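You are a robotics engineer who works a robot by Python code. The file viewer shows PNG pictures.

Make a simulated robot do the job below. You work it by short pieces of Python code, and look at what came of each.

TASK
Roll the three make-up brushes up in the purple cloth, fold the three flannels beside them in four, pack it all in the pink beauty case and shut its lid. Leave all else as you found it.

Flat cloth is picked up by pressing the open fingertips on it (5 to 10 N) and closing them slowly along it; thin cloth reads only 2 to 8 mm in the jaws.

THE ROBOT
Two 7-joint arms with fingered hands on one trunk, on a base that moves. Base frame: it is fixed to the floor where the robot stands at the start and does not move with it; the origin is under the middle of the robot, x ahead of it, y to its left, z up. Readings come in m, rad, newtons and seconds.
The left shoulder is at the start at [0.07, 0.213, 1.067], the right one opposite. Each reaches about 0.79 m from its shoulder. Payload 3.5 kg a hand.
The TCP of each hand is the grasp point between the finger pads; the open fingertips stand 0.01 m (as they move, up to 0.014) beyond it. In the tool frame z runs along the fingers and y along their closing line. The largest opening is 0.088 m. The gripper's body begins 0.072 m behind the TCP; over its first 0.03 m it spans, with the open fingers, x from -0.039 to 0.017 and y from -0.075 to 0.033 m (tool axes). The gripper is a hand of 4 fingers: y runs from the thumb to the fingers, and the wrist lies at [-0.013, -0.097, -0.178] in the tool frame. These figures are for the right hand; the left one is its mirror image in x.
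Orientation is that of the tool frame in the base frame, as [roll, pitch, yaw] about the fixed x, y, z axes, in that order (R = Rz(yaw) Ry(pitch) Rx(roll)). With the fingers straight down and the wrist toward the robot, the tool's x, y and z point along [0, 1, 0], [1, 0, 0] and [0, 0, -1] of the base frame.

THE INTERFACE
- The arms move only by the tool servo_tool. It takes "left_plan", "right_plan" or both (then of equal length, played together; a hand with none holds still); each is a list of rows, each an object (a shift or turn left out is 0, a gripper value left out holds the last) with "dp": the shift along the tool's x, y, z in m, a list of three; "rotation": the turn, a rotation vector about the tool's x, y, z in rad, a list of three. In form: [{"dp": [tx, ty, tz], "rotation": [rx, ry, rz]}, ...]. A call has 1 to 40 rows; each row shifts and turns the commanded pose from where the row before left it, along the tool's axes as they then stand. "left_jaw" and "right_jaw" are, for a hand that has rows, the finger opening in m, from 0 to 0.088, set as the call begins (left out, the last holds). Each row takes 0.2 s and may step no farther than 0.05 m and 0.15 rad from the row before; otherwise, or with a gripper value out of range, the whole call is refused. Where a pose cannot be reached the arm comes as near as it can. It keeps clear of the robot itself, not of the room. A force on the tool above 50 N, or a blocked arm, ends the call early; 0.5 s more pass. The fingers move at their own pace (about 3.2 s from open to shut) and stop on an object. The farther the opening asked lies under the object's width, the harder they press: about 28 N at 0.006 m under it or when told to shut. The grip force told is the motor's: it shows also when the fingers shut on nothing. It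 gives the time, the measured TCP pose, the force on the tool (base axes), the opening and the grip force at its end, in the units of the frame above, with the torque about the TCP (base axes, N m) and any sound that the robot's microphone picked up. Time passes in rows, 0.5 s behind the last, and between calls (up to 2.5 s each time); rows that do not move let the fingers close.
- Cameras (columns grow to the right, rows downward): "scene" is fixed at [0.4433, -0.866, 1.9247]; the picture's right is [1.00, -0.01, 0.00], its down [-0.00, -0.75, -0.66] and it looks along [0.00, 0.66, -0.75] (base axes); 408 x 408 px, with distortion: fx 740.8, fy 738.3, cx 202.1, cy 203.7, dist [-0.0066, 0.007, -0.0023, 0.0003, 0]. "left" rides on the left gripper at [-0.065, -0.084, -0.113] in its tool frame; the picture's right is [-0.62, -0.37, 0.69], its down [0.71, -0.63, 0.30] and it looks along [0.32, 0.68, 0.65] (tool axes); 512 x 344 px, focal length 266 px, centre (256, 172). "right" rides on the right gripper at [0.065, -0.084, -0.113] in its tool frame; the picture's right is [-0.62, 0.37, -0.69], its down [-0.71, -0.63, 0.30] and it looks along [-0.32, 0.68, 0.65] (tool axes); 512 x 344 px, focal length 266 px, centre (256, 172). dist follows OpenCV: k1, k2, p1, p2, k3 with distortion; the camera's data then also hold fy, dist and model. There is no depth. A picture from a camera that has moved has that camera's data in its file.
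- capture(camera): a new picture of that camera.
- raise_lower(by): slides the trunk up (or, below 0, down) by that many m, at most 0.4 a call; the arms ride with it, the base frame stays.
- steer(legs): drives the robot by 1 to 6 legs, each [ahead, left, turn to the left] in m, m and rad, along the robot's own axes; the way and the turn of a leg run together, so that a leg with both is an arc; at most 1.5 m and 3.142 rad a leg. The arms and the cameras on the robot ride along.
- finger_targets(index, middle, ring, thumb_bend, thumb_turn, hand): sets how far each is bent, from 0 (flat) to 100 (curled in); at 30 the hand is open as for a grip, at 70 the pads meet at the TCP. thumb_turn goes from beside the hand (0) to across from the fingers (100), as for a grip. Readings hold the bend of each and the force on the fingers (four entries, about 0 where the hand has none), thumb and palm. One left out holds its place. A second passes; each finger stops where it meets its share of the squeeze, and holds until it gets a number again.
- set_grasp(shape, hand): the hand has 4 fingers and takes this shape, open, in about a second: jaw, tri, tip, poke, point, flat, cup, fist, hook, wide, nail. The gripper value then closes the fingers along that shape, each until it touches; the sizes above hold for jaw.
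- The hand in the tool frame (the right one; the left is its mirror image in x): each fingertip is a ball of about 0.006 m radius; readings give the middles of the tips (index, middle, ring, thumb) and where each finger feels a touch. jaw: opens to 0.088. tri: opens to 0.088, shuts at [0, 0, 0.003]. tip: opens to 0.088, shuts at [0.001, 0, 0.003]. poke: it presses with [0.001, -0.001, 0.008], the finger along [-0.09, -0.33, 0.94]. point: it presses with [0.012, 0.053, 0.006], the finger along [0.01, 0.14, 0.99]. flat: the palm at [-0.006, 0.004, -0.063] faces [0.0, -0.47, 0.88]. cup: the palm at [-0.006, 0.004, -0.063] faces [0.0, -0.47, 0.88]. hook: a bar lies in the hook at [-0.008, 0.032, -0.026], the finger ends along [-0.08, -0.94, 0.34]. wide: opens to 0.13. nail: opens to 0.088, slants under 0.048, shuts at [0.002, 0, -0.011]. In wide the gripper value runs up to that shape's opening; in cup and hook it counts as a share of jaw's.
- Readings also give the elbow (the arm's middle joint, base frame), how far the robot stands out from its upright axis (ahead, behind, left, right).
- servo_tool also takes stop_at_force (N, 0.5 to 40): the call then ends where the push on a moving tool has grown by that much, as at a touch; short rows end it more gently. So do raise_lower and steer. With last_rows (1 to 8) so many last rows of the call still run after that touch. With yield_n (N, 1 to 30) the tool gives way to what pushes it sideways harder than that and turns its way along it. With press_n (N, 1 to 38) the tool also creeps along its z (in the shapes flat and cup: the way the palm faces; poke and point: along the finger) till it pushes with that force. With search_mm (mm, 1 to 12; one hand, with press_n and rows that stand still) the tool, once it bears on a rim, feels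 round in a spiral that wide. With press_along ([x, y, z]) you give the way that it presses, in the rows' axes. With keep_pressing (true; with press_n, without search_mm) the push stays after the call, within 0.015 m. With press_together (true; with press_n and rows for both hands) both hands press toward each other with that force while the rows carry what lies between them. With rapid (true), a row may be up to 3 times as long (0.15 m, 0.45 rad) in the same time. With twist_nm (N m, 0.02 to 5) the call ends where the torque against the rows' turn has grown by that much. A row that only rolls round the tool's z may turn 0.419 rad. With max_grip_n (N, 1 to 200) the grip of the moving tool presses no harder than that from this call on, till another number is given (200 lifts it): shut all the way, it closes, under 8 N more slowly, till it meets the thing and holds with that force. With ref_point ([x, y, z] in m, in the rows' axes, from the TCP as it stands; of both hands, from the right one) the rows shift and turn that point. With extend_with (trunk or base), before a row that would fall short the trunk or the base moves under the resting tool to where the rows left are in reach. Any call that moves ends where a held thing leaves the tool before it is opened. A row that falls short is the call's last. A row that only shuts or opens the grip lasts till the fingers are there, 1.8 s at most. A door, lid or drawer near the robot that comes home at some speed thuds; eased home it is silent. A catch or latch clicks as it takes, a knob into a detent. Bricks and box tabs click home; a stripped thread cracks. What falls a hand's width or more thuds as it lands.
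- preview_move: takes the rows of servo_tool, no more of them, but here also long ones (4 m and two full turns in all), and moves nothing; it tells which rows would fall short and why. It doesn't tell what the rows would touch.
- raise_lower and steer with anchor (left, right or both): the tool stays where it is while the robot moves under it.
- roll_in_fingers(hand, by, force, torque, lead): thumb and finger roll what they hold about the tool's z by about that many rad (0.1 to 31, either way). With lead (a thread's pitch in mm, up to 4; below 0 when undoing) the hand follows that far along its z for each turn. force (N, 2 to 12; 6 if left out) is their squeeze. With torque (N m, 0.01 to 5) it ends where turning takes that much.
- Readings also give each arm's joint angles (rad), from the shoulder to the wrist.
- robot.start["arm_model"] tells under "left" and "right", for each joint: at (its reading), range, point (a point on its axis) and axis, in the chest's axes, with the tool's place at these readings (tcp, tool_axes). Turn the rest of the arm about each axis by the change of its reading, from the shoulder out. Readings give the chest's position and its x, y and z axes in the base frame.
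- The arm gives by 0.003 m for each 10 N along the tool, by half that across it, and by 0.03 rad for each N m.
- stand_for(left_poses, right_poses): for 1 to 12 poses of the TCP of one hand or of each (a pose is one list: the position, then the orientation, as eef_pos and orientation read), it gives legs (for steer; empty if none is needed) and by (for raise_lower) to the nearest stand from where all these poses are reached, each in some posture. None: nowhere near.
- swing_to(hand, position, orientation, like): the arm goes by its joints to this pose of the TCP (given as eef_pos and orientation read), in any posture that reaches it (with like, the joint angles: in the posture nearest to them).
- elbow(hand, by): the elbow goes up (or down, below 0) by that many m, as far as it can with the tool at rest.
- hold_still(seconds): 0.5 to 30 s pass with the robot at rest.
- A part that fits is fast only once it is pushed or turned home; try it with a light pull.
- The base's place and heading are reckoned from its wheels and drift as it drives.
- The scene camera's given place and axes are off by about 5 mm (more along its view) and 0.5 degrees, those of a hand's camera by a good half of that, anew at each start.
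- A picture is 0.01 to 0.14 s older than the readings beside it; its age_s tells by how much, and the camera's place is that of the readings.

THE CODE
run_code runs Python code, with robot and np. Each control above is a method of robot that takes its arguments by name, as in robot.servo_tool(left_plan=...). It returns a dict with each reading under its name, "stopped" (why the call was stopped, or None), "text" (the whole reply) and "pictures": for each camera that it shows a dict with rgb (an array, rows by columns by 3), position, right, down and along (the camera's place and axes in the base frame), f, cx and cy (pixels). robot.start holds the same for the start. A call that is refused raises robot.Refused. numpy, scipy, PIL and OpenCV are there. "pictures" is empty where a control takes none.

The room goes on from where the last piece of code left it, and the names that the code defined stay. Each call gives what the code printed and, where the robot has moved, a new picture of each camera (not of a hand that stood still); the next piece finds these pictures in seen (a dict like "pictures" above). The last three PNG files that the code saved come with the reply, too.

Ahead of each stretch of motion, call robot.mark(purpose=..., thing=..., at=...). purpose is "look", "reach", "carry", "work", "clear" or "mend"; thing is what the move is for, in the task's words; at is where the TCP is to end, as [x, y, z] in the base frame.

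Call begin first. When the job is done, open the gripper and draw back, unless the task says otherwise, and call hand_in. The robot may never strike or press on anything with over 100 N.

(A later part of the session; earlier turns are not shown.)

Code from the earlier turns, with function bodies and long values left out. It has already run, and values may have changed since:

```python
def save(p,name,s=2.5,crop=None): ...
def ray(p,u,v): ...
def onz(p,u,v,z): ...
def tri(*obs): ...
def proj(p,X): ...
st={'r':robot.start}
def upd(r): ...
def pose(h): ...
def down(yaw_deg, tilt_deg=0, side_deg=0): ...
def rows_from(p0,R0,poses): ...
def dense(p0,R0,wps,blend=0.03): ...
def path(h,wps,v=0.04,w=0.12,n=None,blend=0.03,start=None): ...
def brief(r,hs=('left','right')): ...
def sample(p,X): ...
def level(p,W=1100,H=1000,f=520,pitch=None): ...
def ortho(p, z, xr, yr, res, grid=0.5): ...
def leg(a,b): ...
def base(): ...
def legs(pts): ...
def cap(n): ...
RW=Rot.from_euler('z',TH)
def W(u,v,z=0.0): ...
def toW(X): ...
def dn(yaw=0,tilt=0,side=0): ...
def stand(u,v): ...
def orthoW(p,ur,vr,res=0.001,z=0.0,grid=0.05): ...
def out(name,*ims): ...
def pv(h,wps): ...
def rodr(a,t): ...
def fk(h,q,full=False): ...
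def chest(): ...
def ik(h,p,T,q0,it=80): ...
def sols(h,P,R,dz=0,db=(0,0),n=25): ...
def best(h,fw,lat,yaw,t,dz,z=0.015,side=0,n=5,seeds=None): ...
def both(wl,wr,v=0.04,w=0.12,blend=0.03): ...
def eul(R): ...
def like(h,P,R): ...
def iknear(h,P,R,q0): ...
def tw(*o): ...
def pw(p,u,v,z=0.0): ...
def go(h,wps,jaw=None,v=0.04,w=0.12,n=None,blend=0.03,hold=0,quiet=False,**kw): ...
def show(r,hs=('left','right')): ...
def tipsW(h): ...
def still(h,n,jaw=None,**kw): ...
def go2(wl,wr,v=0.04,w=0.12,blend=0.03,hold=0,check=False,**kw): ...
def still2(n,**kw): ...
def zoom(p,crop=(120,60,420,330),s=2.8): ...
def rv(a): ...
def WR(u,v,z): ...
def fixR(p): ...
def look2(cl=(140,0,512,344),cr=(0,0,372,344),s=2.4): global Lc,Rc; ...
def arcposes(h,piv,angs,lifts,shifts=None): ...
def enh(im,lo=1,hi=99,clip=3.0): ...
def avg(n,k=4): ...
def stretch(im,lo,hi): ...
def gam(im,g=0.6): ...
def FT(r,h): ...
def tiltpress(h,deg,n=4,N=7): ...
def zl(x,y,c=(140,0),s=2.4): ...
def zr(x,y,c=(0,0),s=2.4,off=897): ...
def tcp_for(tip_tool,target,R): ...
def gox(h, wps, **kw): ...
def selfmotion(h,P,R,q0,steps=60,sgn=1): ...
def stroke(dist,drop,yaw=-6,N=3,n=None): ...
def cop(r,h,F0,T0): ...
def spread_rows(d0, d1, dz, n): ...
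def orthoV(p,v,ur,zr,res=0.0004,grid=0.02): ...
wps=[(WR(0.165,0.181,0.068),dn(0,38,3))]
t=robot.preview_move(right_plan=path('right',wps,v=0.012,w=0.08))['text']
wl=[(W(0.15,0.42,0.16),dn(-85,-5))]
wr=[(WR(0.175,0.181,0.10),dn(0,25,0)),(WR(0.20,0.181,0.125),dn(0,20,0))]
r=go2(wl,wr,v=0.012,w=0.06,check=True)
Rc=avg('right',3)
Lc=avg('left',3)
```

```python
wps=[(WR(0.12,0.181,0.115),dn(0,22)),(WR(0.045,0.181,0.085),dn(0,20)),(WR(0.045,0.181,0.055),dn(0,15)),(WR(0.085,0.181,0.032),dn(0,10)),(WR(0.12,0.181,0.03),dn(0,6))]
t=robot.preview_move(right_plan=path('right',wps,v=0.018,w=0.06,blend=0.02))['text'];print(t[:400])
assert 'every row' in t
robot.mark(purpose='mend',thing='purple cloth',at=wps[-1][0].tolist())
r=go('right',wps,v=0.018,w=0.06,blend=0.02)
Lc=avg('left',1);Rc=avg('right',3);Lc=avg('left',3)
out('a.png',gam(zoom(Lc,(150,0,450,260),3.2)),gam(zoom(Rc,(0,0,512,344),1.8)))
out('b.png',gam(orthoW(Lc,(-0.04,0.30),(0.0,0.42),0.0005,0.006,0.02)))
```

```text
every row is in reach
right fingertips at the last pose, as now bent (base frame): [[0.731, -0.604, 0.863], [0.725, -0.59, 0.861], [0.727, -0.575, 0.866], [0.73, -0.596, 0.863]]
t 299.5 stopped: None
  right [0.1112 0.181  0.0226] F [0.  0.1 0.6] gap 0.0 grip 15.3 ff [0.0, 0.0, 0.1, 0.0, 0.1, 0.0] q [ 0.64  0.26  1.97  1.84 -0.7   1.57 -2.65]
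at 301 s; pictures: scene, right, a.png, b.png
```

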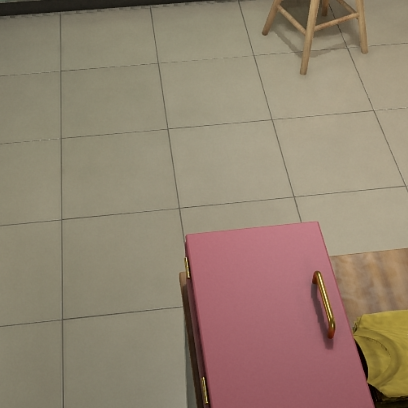

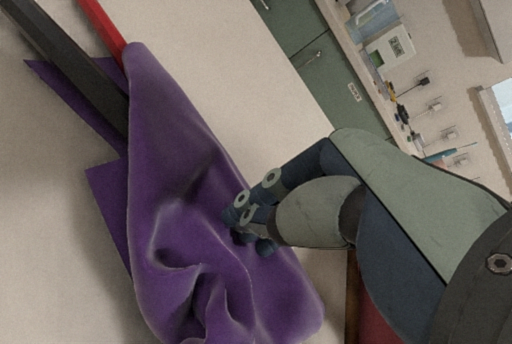

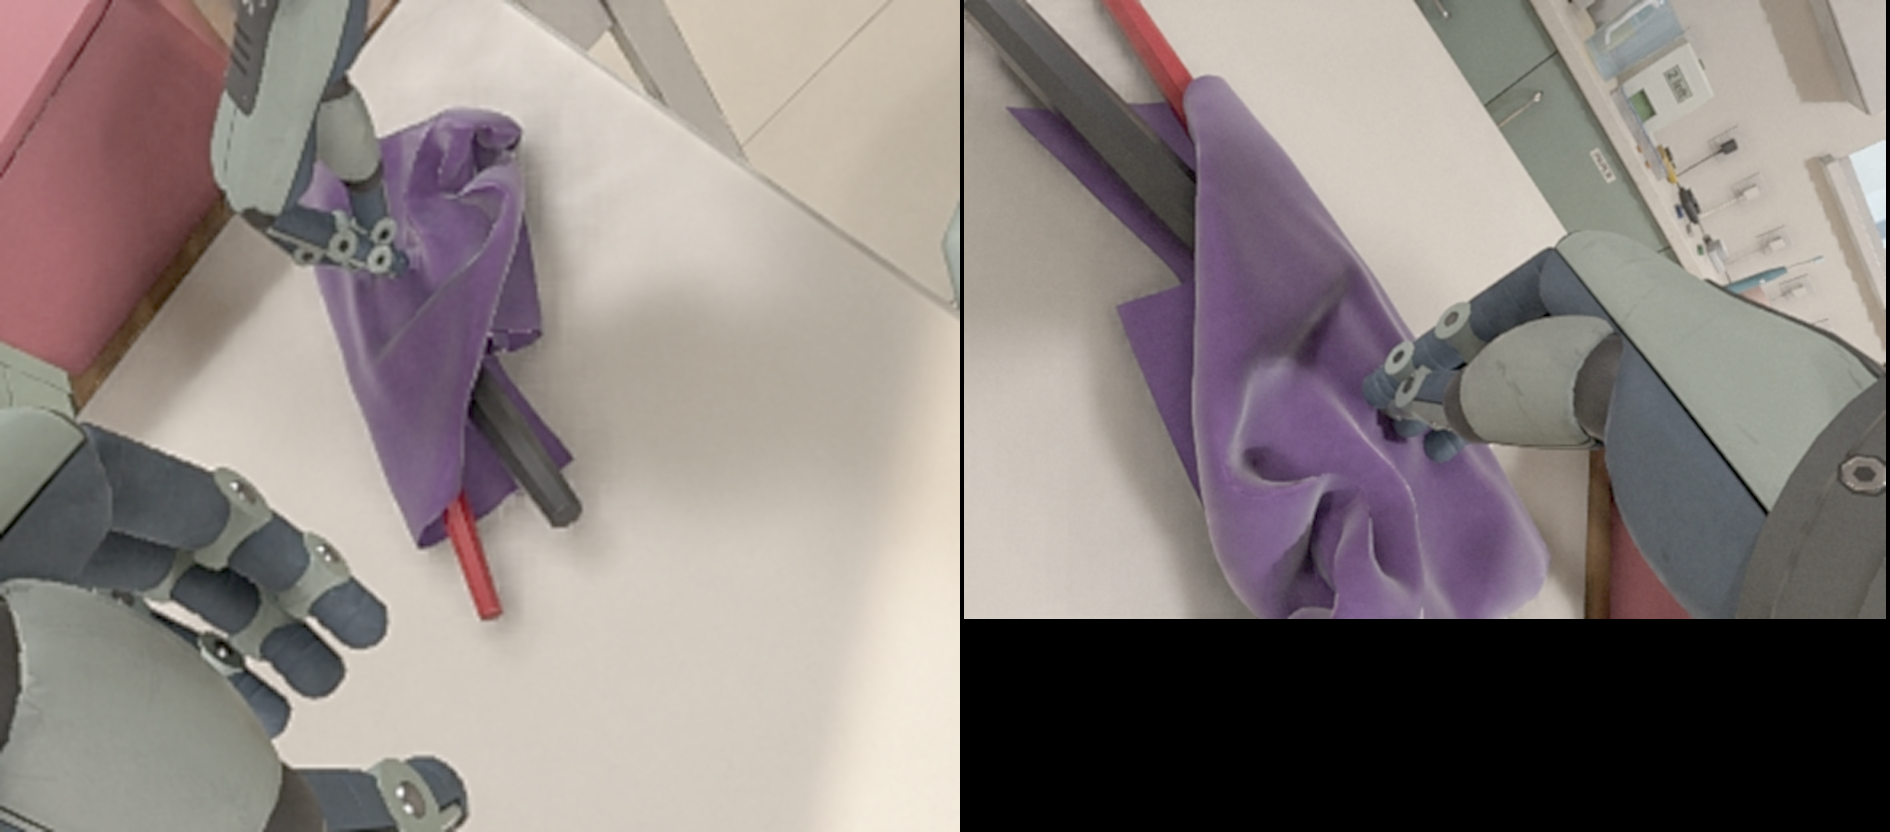

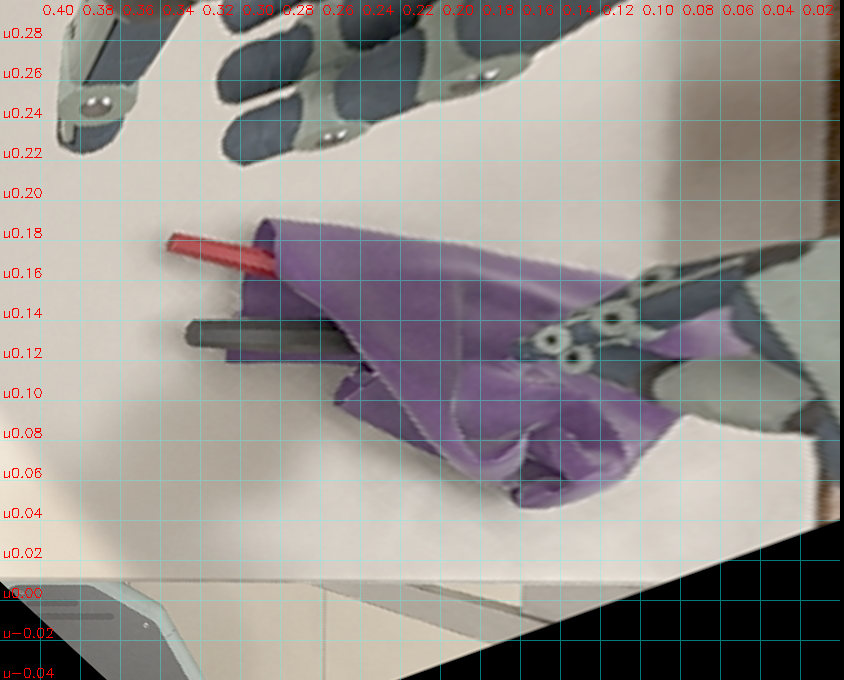

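```python
wps=[(WR(0.16,0.165,0.10),dn(0,20)),(WR(0.21,0.14,0.17),dn(0,35)),(WR(0.235,0.135,0.24),dn(0,48))]
t=robot.preview_move(right_plan=path('right',wps,v=0.014,w=0.06))['text'];print(t[:400])
assert 'every row' in t
robot.mark(purpose='mend',thing='purple cloth',at=wps[-1][0].tolist())
r=go('right',wps,v=0.014,w=0.06)
Lc=avg('left',1);Rc=avg('right',2);Lc=avg('left',3)
out('a.png',gam(zoom(Lc,(50,0,400,260),2.9)),gam(zoom(Rc,(0,0,512,344),1.8)))
out('b.png',gam(orthoW(Lc,(-0.04,0.30),(0.0,0.42),0.0005,0.006,0.02)))
```

```text
every row is in reach
right fingertips at the last pose, as now bent (base frame): [[0.611, -0.572, 1.074], [0.606, -0.556, 1.074], [0.609, -0.544, 1.075], [0.608, -0.565, 1.076]]
t 307.7 stopped: None
  right [0.2249 0.1344 0.2331] F [0.4 0.5 0.2] gap 0.0 grip 2.7 ff [0.1, 0.1, 0.0, 0.1, 0.0, 0.0] q [ 1.34  0.49  1.42  1.9  -1.03  1.32 -2.45]
at 308 s; pictures: scene, right, a.png, b.png
```

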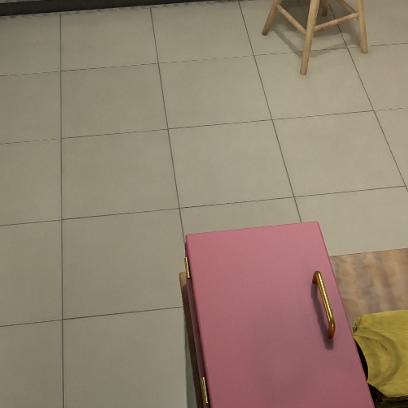

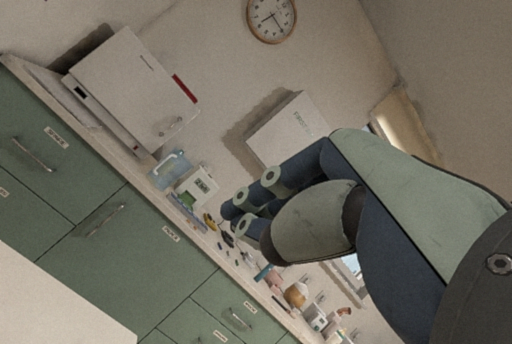

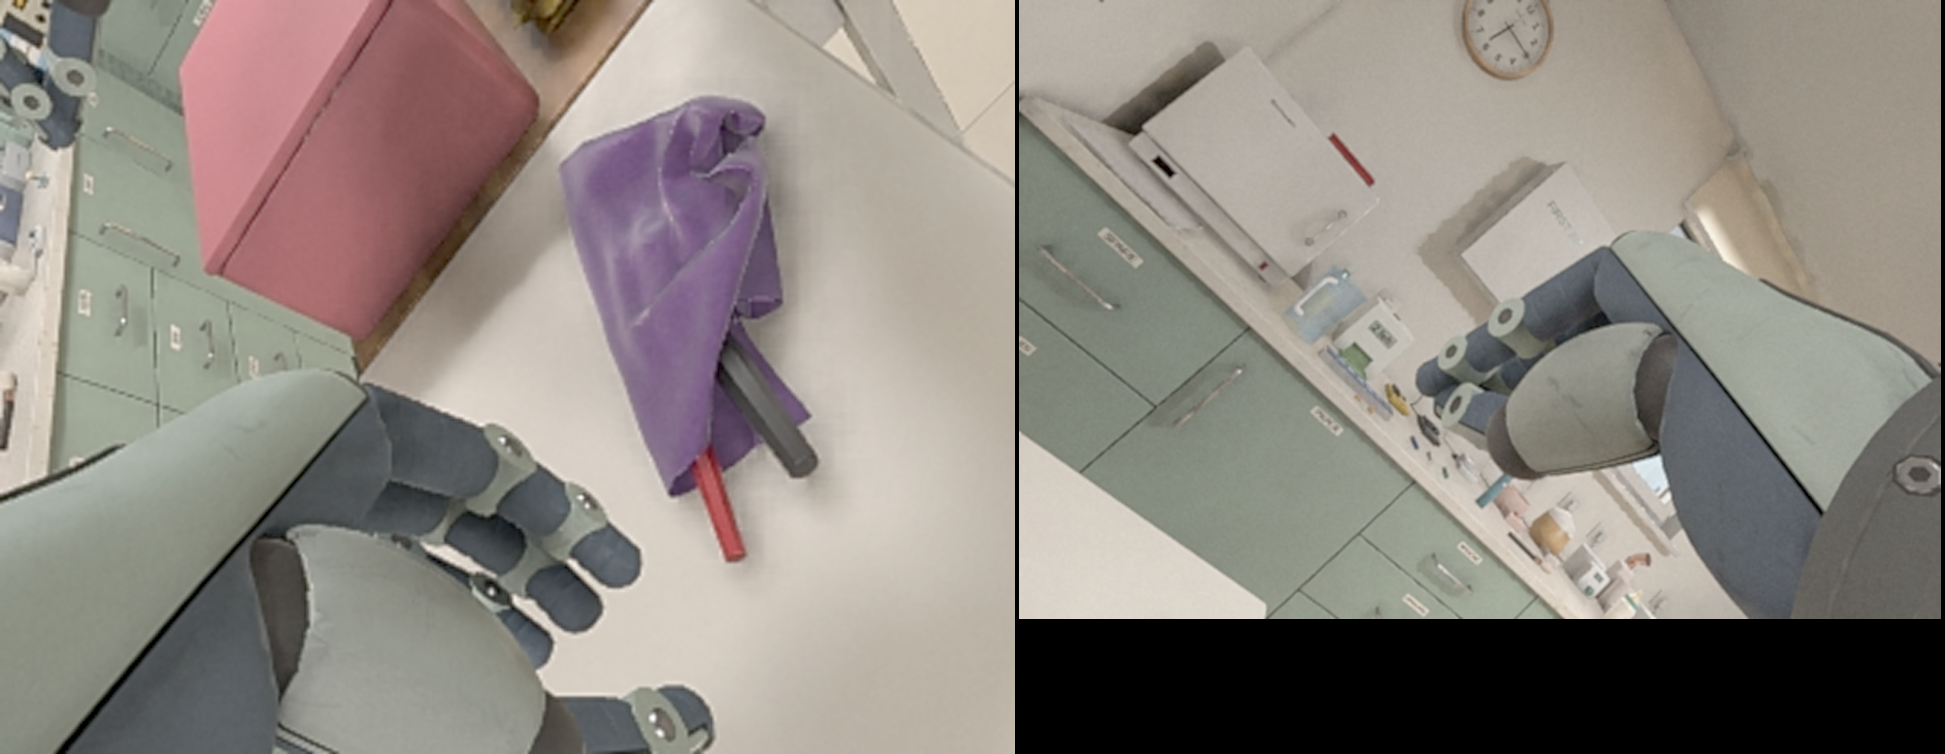

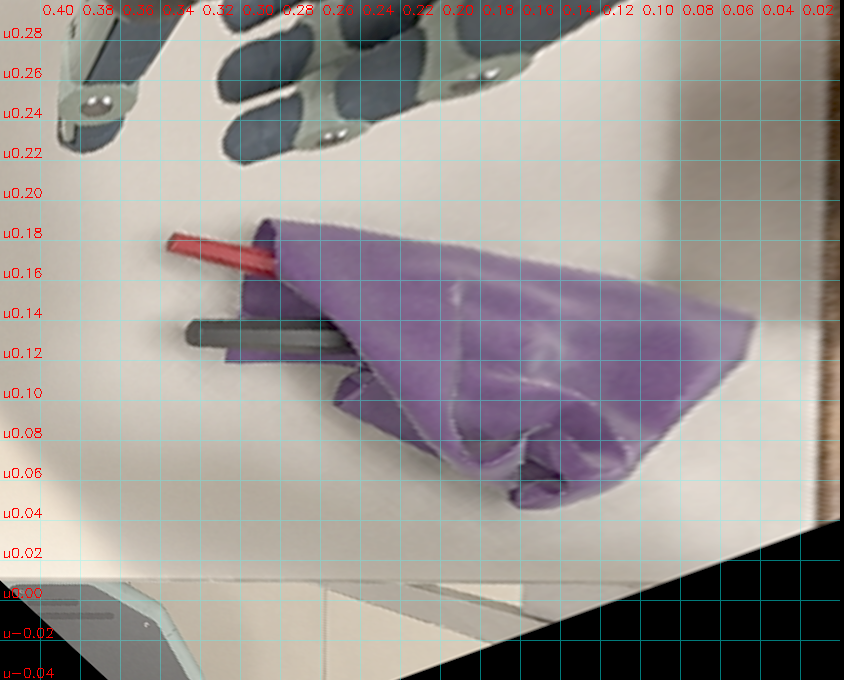

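```python
robot.mark(purpose='mend',thing='purple cloth',at=W(0.095,0.25,0.07).tolist())
r=upd(robot.set_grasp(shape='tip',hand='left'))
wl=[(W(0.115,0.33,0.12),dn(-100,0)),(W(0.098,0.275,0.07),dn(-115,0))]
wr=[(WR(0.13,0.06,0.20),dn(10,20)),(WR(0.085,0.035,0.13),dn(15,0))]
pl=both(wl,wr,v=0.03,w=0.1)
t=robot.preview_move(**pl)['text'];print(t[:600])
```

```text
every row is in reach
left fingertips at the last pose, as now bent (base frame): [[0.77, -0.644, 0.91], [0.747, -0.691, 0.951], [0.733, -0.69, 0.957], [0.739, -0.738, 0.911]]
right fingertips at the last pose, as now bent (base frame): [[0.747, -0.457, 0.962], [0.74, -0.44, 0.961], [0.735, -0.429, 0.965], [0.746, -0.447, 0.965]]
at 309 s; pictures: scene, left
```

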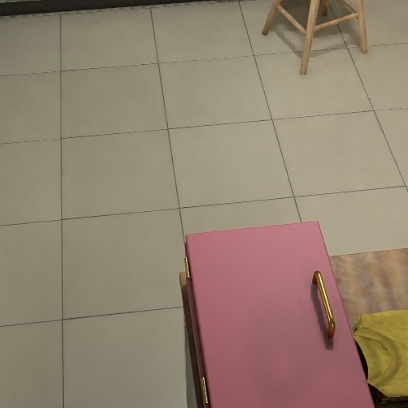

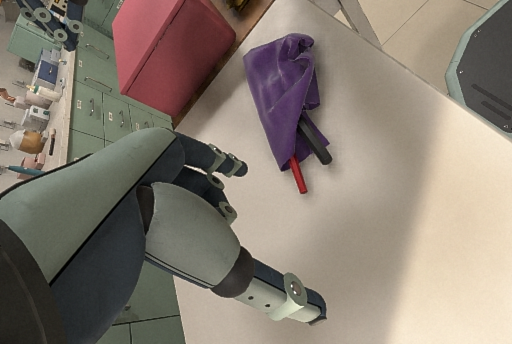

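```python
wl=[(W(0.115,0.34,0.12),dn(-100,0)),(W(0.10,0.285,0.06),dn(-115,0))]
wr=[(WR(0.15,0.08,0.19),dn(20,20)),(WR(0.10,0.07,0.11),dn(45,0))]
r=go2(wl,wr,v=0.03,w=0.1,check=True,left_jaw=0.035,right_jaw=0.035,max_grip_n=200)
print(st['r']['left_fingertips'])
Lc=avg('left',4);Rc=avg('right',4)
out('a.png',gam(zoom(Lc,(150,20,450,280),3.2)),gam(zoom(Rc,(0,40,300,300),3.2)))
out('b.png',gam(orthoW(Lc,(0.02,0.20),(0.10,0.36),0.0003,0.003,0.02)),gam(orthoW(Rc,(0.02,0.20),(0.10,0.36),0.0003,0.003,0.02)))
```

```text
t 315.0 stopped: None
  left [0.0999 0.2866 0.0591] F [-0.5 -0.1 -0.7] gap 0.0354 grip 0.1 ff [0.0, 0.0, 0.0, 0.0, 0.0, 0.0] q [ 1.87  0.41  0.79  1.42  0.44 -0.86 -2.24]
  right [0.0924 0.0709 0.1015] F [ 0.   0.3 -0.1] gap 0.0351 grip 0.2 ff [0.1, 0.0, 0.1, 0.1, 0.1, 0.0] q [ 2.07  0.76  0.85  2.06  0.49  0.12 -1.15]
[[0.0002, 0.0232, 0.0031], [0.0082, -0.0028, -0.04], [0.0207, -0.0058, -0.0463], [-0.0004, -0.0253, 0.0013]]
at 315 s; pictures: scene, right, left, a.png, b.png
```

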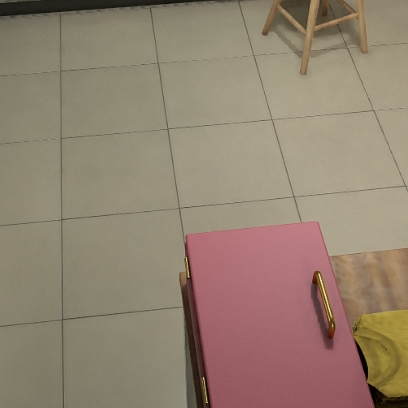

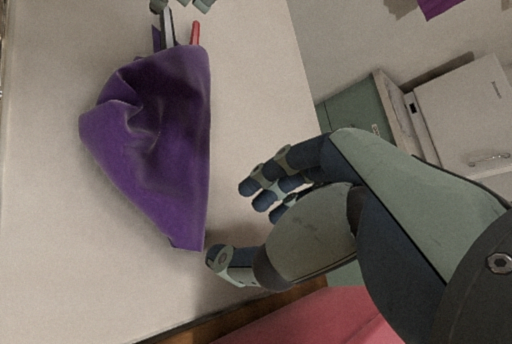

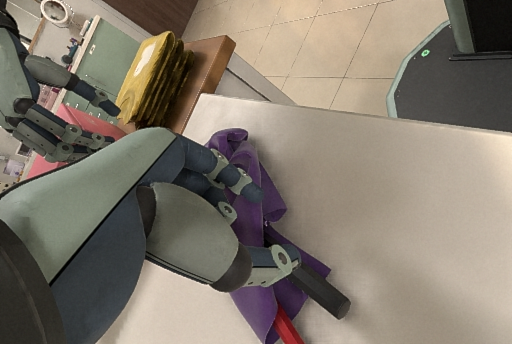

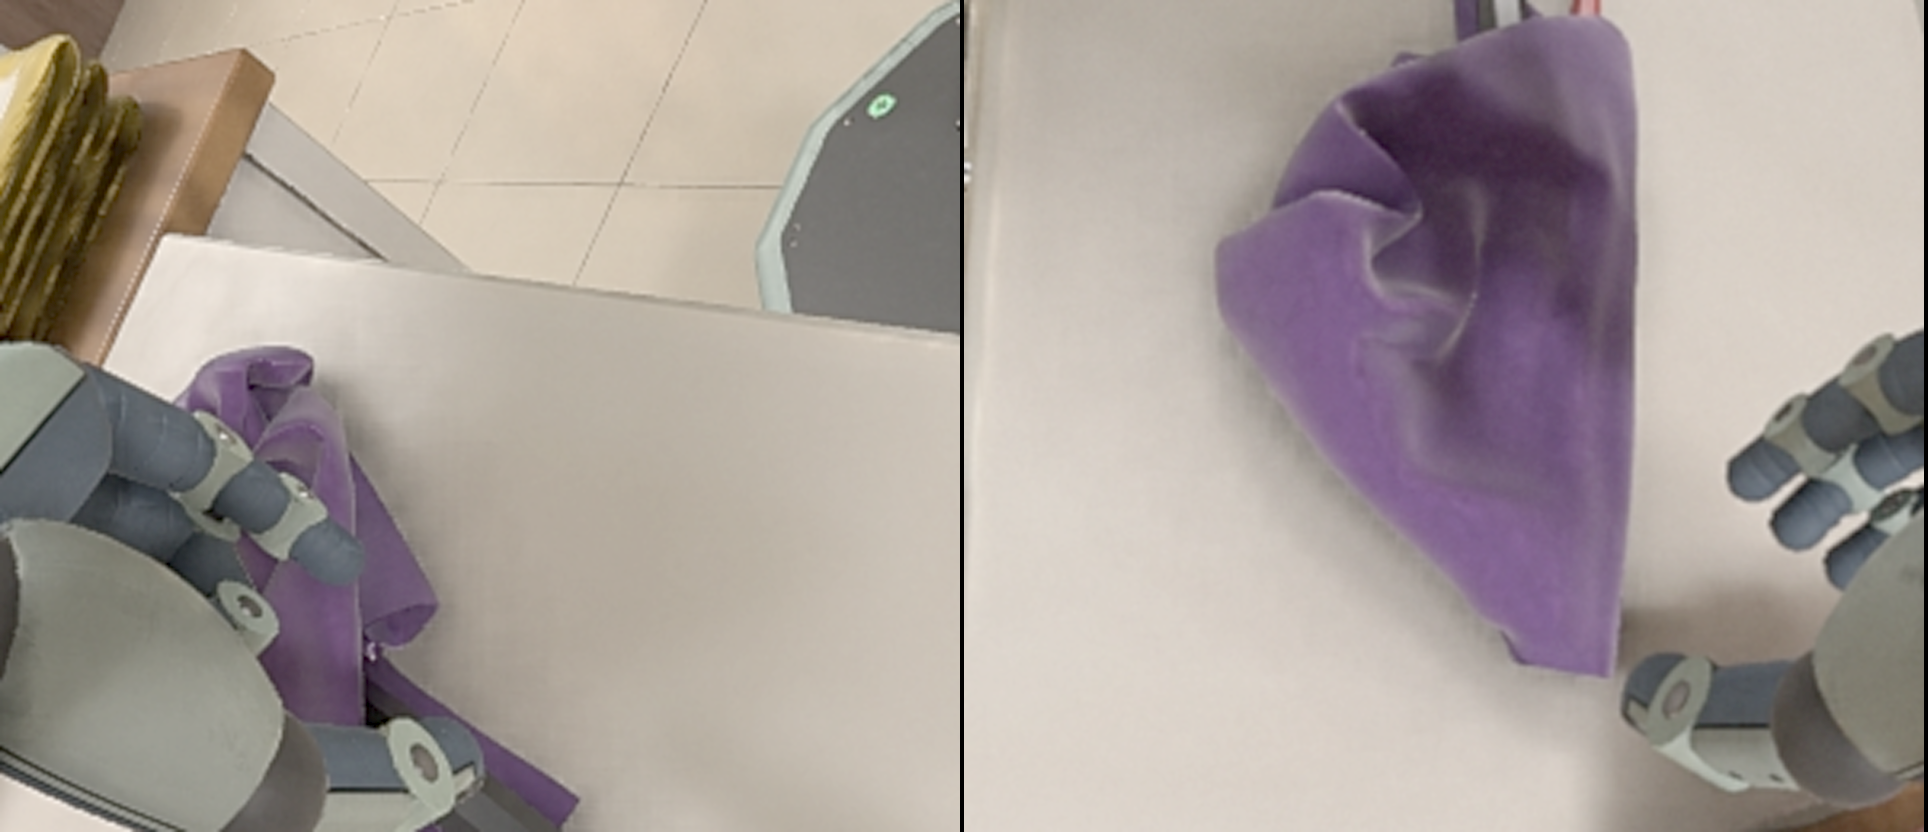

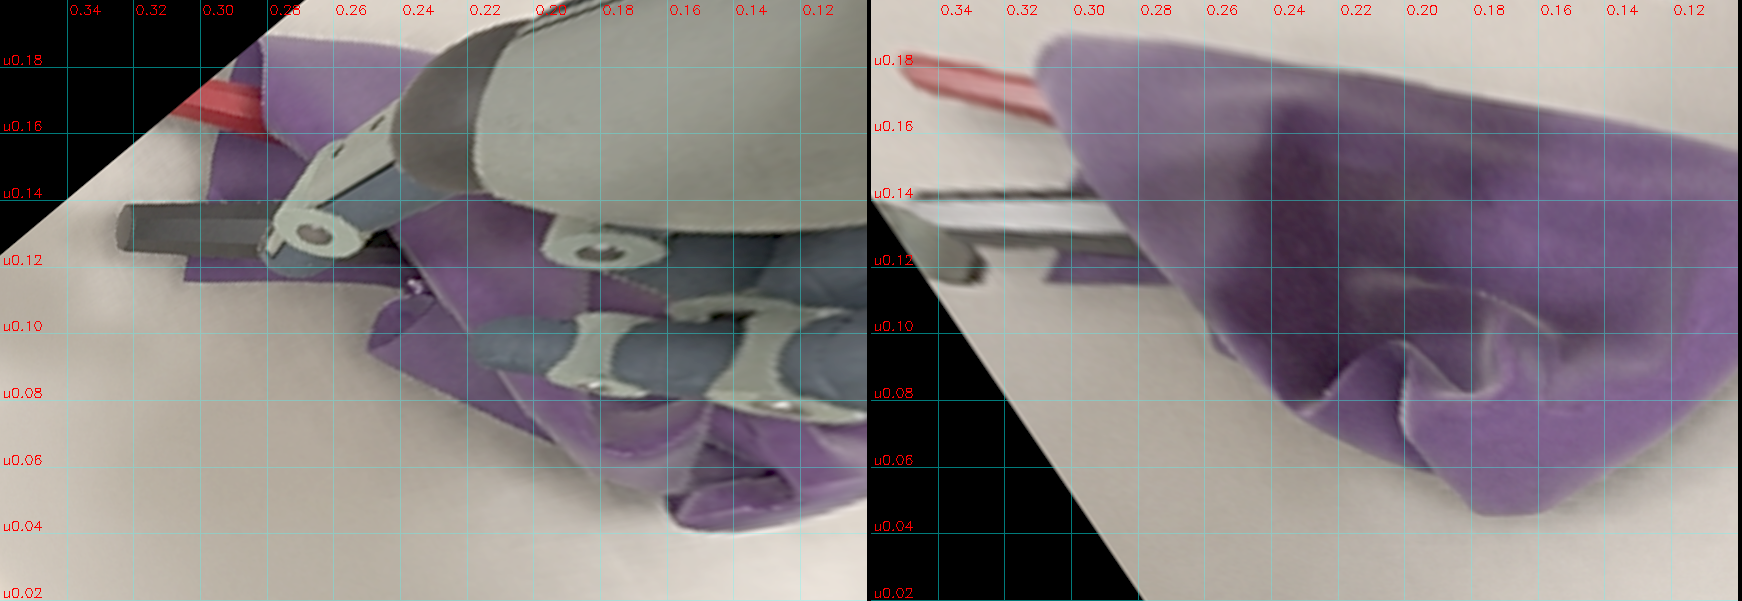

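```python
Rd=dn(-100,-7);ti=st['r']['left_fingertips'][0]
a=tcp_for(ti,W(0.094,0.246,0.03),Rd);b=tcp_for(ti,W(0.094,0.240,0.005),Rd)
robot.mark(purpose='mend',thing='purple cloth',at=b.tolist())
r=go('left',[(a,Rd)],v=0.02,w=0.1)
F0,T0=FT(r,'left')
r=go('left',[(b,Rd)],v=0.005,stop_at_force=2)
print(tipsW('left')[[0,3]],cop(r,'left',F0,T0))
p0,R0=pose('left')
c=p0+RW.apply([-0.022,0.045,0])
r=go('left',[(c,R0)],v=0.01,press_n=2.5)
print(tipsW('left')[[0,3]])
Lc=avg('left',4);Rc=avg('right',4)
out('a.png',gam(zoom(Lc,(150,20,450,280),3.2)),gam(zoom(Rc,(0,0,300,260),3.2)))
out('b.png',gam(orthoW(Lc,(0.02,0.20),(0.10,0.36),0.0003,0.003,0.02)),gam(orthoW(Rc,(0.02,0.20),(0.10,0.36),0.0003,0.003,0.02)))
```

```text
t 316.2 stopped: None
  left [0.0977 0.2672 0.0365] F [-0.5 -0.1 -0.2] gap 0.0354 grip 0.1 ff [0.0, 0.0, 0.0, 0.1, 0.0, 0.0] q [ 1.85  0.41  0.85  1.55  0.47 -0.53 -2.  ]
t 318.4 stopped: stopped in row 7 (left hand): the force on the tool changed by as much as was asked; the commanded pose now lies on the row's line, as far along as the tool got
  left [0.0976 0.2629 0.0119] F [-0.9 -0.3  0.9] gap 0.0359 grip 0.0 ff [0.0, 0.0, 0.0, 0.0, 0.0, 0.0] q [ 1.79  0.38  0.84  1.5   0.45 -0.51 -2.01]
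[[0.0938 0.2406 0.006 ]
 [0.1021 0.2869 0.0131]] (array([-0.4, -0.1,  1.1]), 0.0023, -0.0078)
t 320.2 stopped: None
  left [0.0761 0.3087 0.0115] F [-0.7 -0.5 -0.2] gap 0.0362 grip 0.0 ff [0.1, 0.0, 0.0, 0.1, 0.1, 0.0] q [ 1.85  0.51  0.77  1.64  0.44 -0.48 -2.07]
[[0.0723 0.2864 0.0056]
 [0.0806 0.3339 0.0125]]
at 320 s; pictures: scene, left, a.png, b.png
```

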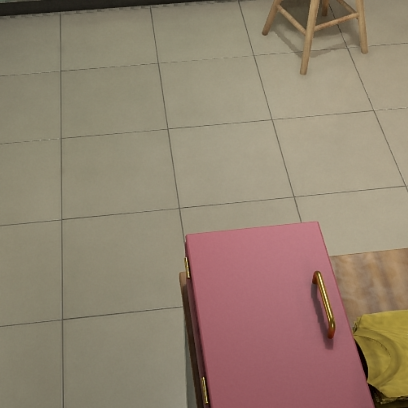

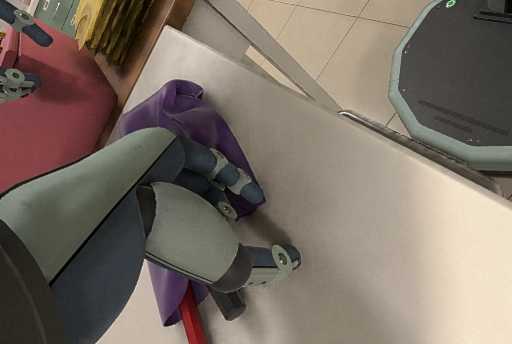

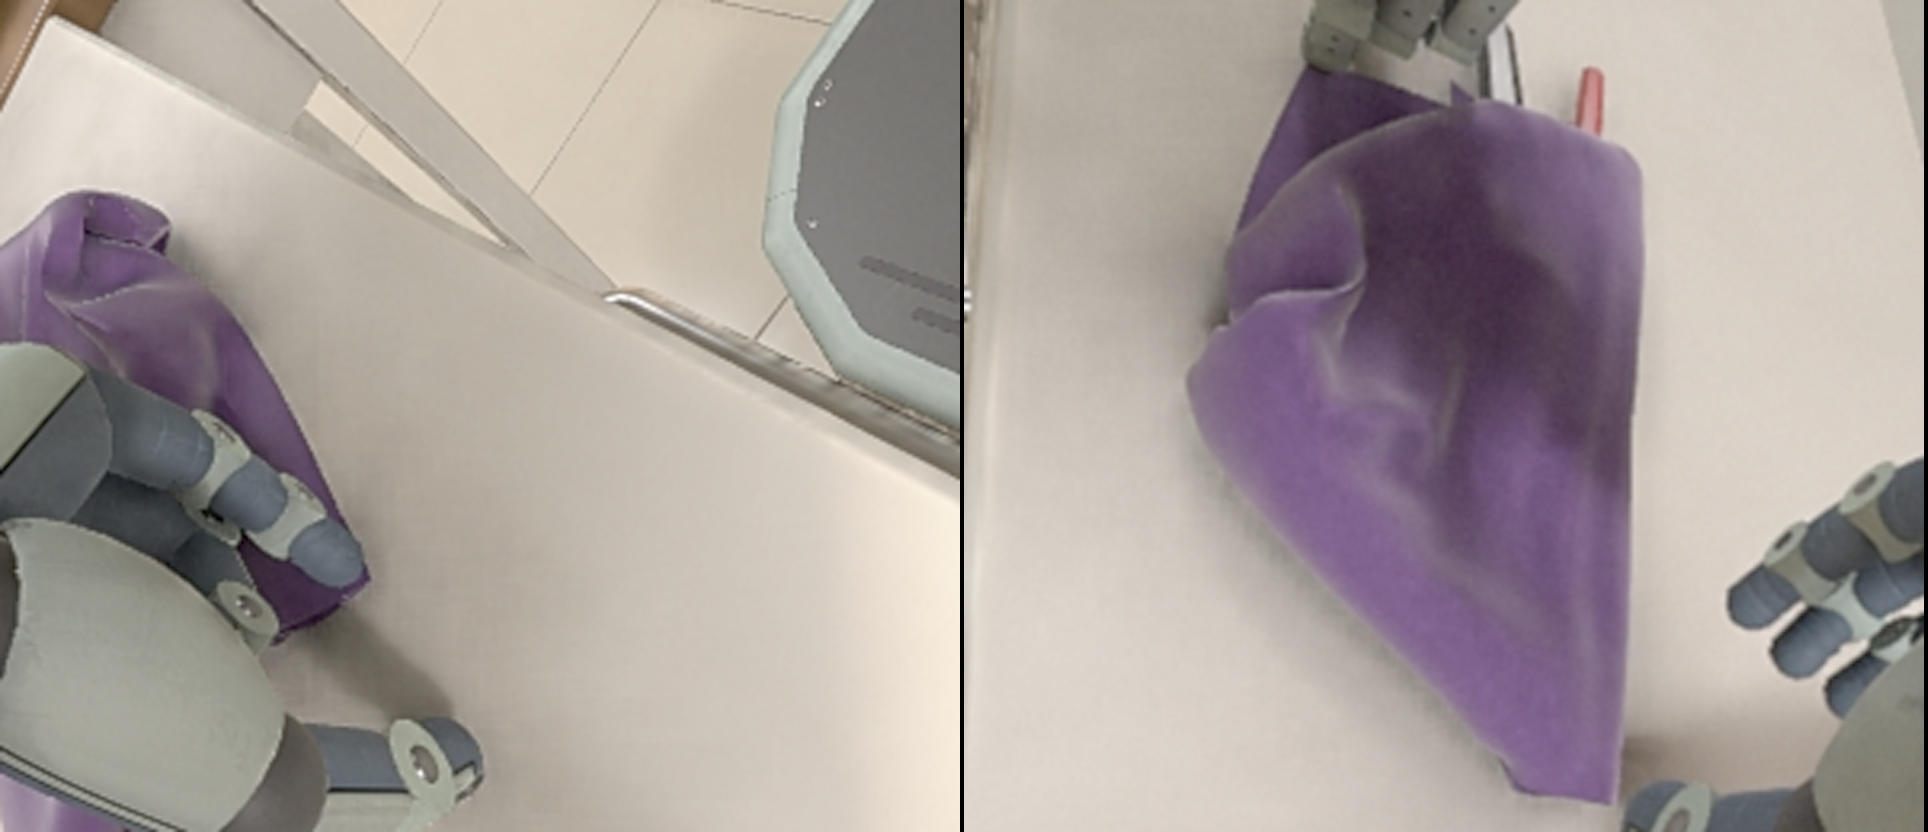

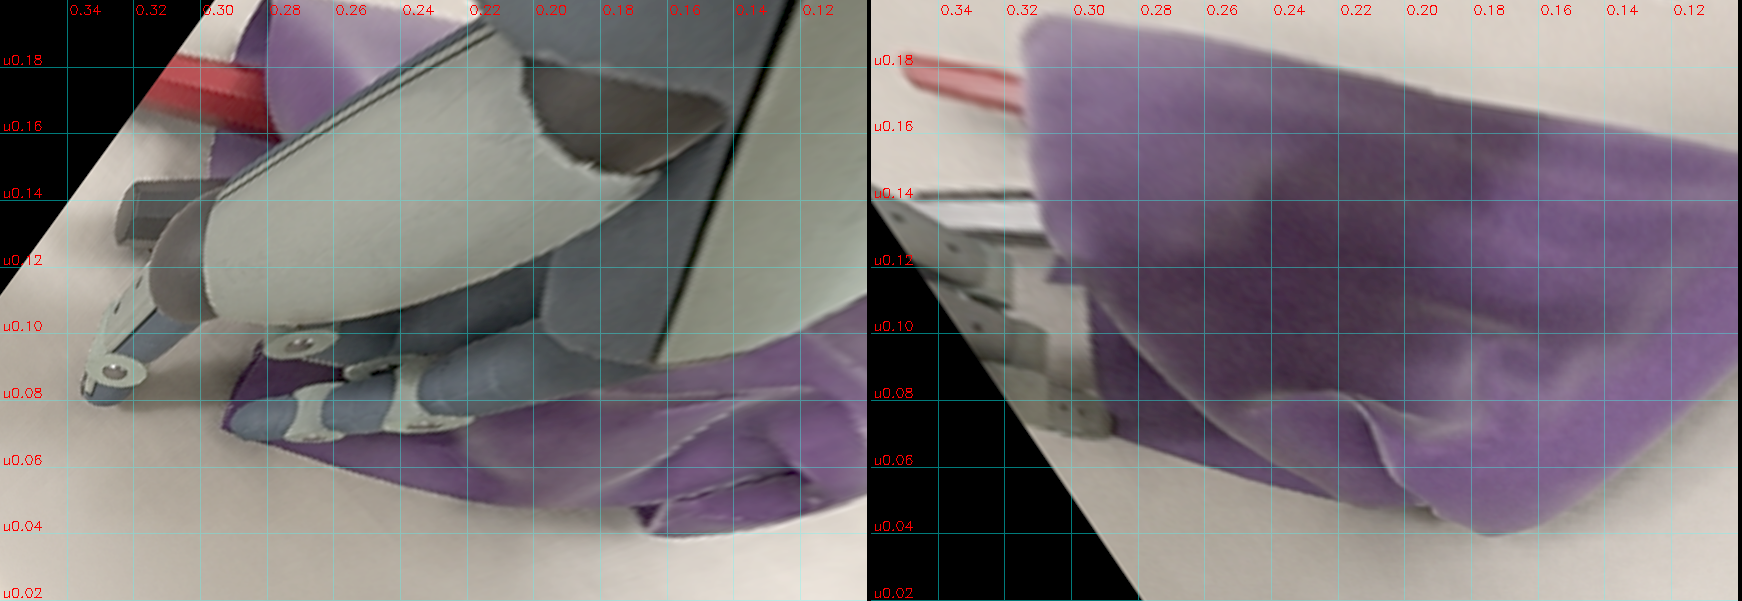

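```python
Rd=dn(-100,2.5)
robot.mark(purpose='mend',thing='purple cloth',at=W(0.078,0.283,0.009).tolist())
r=go('left',[(W(0.077,0.305,0.024),dn(-100,-4)),(W(0.078,0.283,0.02),Rd)],v=0.012,jaw=0.03,blend=0.01)
F0,T0=FT(r,'left')
r=go('left',[(W(0.078,0.283,0.006),Rd)],v=0.005,stop_at_force=2)
r=still('left',4,press_n=6)
print(tipsW('left')[[0,3]],cop(r,'left',F0,T0),st['r']['left_finger forces'])
Lc=avg('left',3);out('a.png',gam(zoom(Lc,(150,80,400,300),3.6)))
```

```text
t 321.6 stopped: None
  left [0.0776 0.2824 0.0204] F [-0.6 -0.3 -0.7] gap 0.0273 grip 0.0 ff [0.0, 0.0, 0.1, 0.1, 0.1, 0.0] q [ 1.79  0.56  0.83  1.61  0.33 -0.56 -2.06]
t 323.1 stopped: stopped in row 5 (left hand): the force on the tool changed by as much as was asked; the commanded pose now lies on the row's line, as far along as the tool got
  left [0.0787 0.2827 0.0098] F [-0.5 -0.3 -0.6] gap 0.0278 grip 0.1 ff [0.1, 0.0, 0.0, 0.0, 0.0, 0.1] q [ 1.76  0.55  0.82  1.59  0.32 -0.56 -2.07]
t 324.3 stopped: None
  left [0.0784 0.2823 0.0086] F [-0.2  0.   5.1] gap 0.0316 grip 0.0 ff [0.0, 0.0, 0.0, 0.0, 4.3, 0.1] q [ 1.76  0.54  0.82  1.59  0.31 -0.55 -2.07]
[[0.0739 0.2618 0.0058]
 [0.0824 0.3041 0.0061]] (array([0.4, 0.3, 5.8]), 0.0006, 0.0097) [0.0, 0.0, 0.0, 0.0, 4.3, 0.1]
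at 324 s; pictures: scene, left, a.png
```

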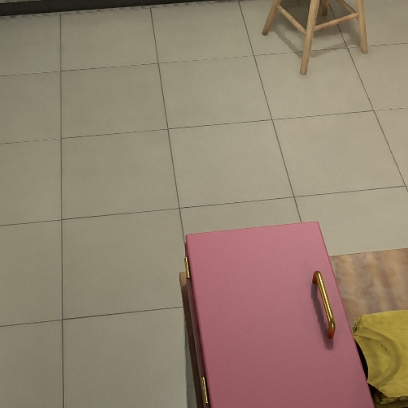

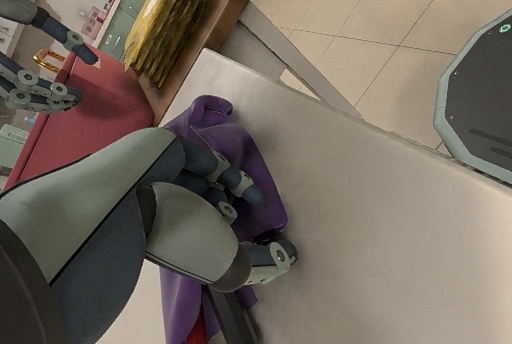

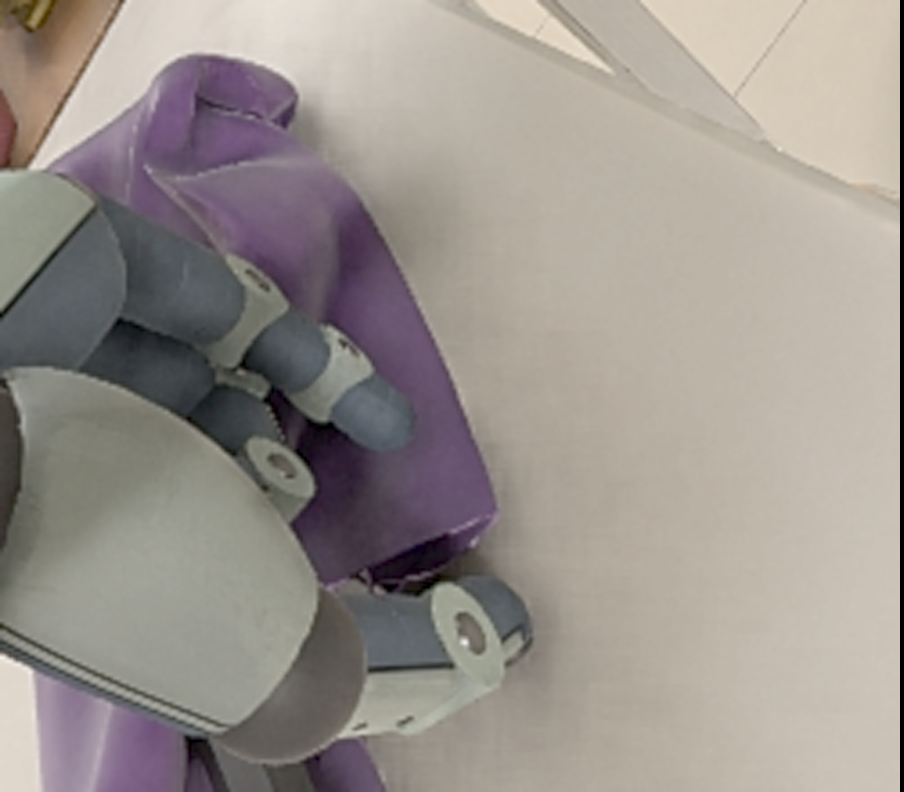

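```python
r=tiltpress('left',-1.0,2,5)
print(cop(r,'left',F0,T0),st['r']['left_finger forces'])
r=still('left',8,jaw=0.0,press_n=5)
print(st['r']['left_fingertips'])
p0,R0=pose('left')
r=go('left',[(p0+[0,0,0.035],R0)],v=0.01)
Lc=avg('left',3);Rc=avg('right',3);out('a.png',gam(zoom(Lc,(150,80,400,300),3.6)),gam(zoom(Rc,(0,0,300,260),3.0)))
```

```text
t 325.2 stopped: None
  left [0.0785 0.2822 0.0088] F [-0.1 -0.4  4.7] gap 0.0297 grip 0.0 ff [0.0, 0.0, 0.0, 0.0, 4.1, 0.0] q [ 1.77  0.53  0.82  1.59  0.32 -0.55 -2.06]
(array([ 0.5, -0.1,  5.4]), -0.0022, 0.004) [0.0, 0.0, 0.0, 0.0, 4.1, 0.0]
t 328.8 stopped: None
  left [0.0782 0.2826 0.0092] F [-0.   0.5  5.4] gap 0.0 grip 28.0 ff [0.1, 0.0, 0.0, 0.0, 0.0, 0.1] q [ 1.77  0.53  0.81  1.59  0.32 -0.55 -2.06]
[[-0.0025, 0.0018, 0.0034], [0.0076, -0.0024, -0.0489], [0.0213, -0.0038, -0.0555], [0.001, -0.0054, 0.0043]]
t 330.3 stopped: None
  left [0.0783 0.2826 0.0424] F [-0.7 -0.2 -0.9] gap 0.0 grip 28.1 ff [0.0, 0.0, 0.1, 0.1, 0.1, 0.0] q [ 1.86  0.56  0.82  1.64  0.35 -0.57 -2.02]
at 330 s; pictures: scene, left, a.png
```

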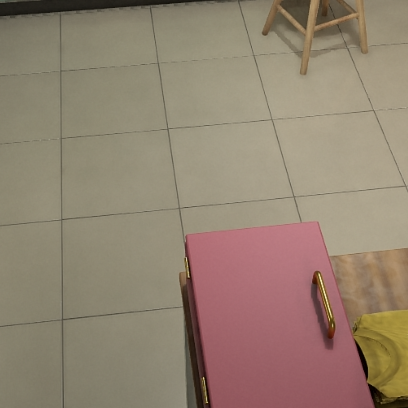

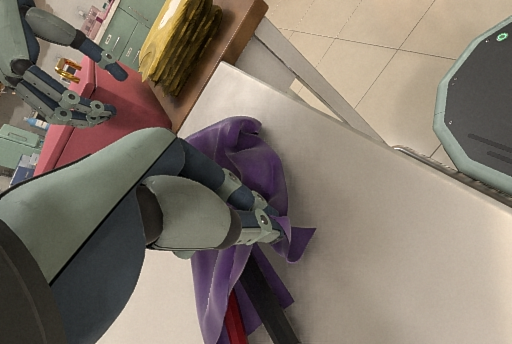

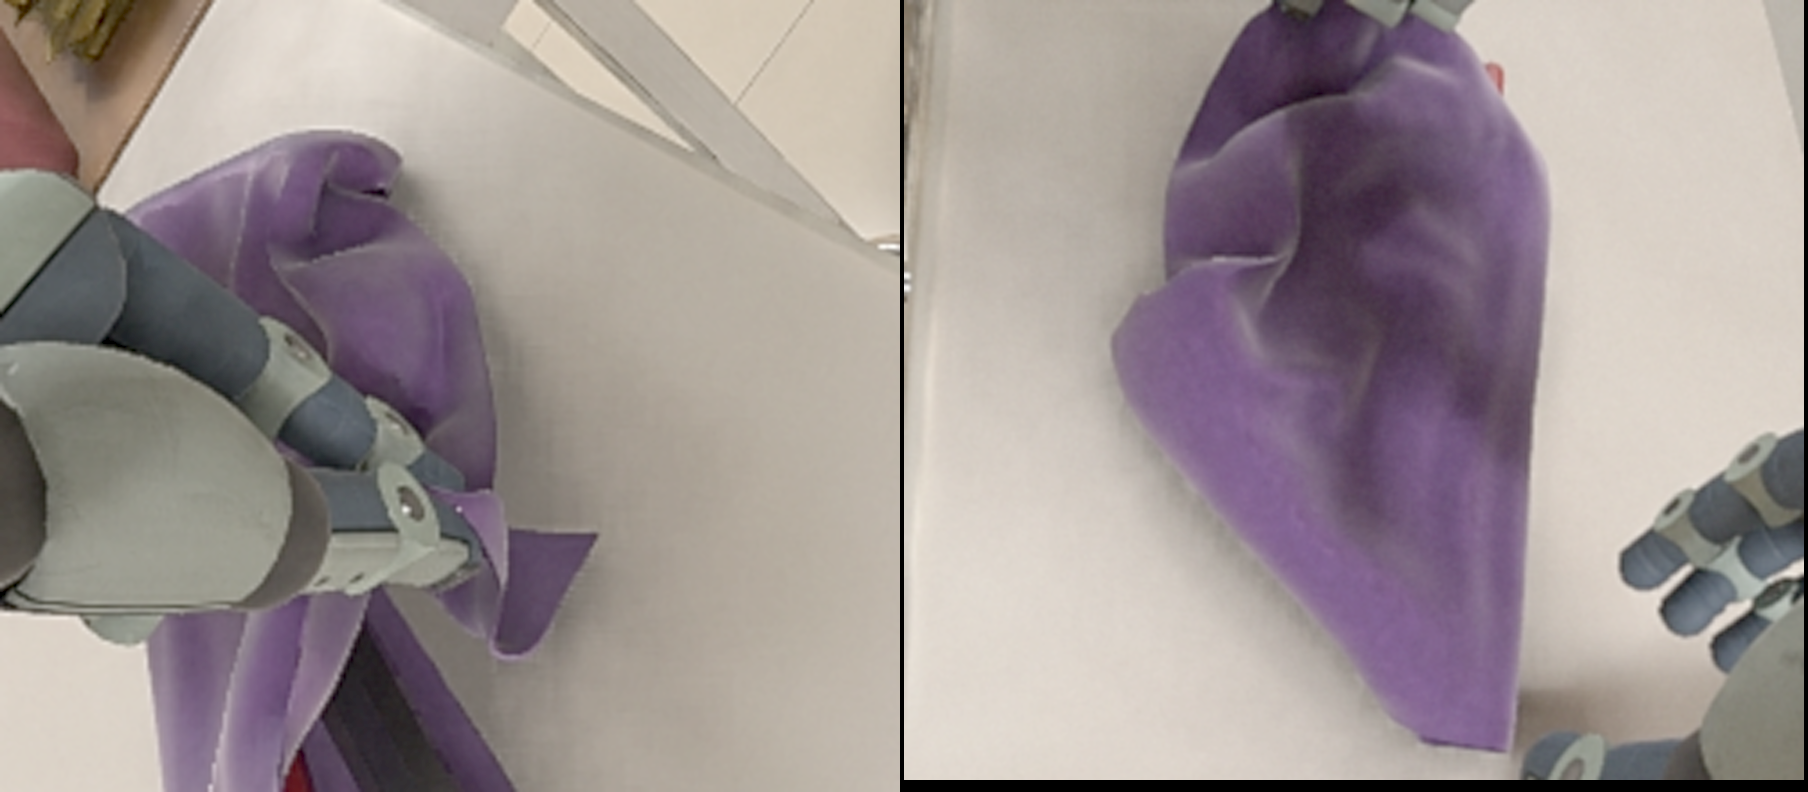

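```python
wl=[(W(0.10,0.30,0.11),dn(-95,3)),(W(0.19,0.325,0.165),dn(-80,8))]
t=robot.preview_move(left_plan=path('left',wl,v=0.016,w=0.08))['text'];print(t[:300])
assert 'every row' in t
robot.mark(purpose='mend',thing='purple cloth',at=wl[-1][0].tolist())
r=go('left',wl,v=0.016,w=0.08)
Lc=avg('left',1);Lc=avg('left',3);Rc=avg('right',3);out('a.png',gam(zoom(Lc,(100,40,420,344),3.0)),gam(zoom(Rc,(0,0,320,300),3.0)))
```

```text
every row is in reach
left fingertips at the last pose, as now bent (base frame): [[0.671, -0.748, 1.005], [0.665, -0.762, 1.056], [0.653, -0.767, 1.061], [0.669, -0.756, 1.003]]
t 333.4 stopped: None
  left [0.1905 0.3253 0.1643] F [-0.7 -0.4 -0.9] gap 0.0 grip 28.5 ff [0.1, 0.0, 0.1, 0.1, 0.0, 0.0] q [ 1.97  0.6   0.9   1.31  0.36 -0.8  -1.76]
at 333 s; pictures: scene, left, a.png
```

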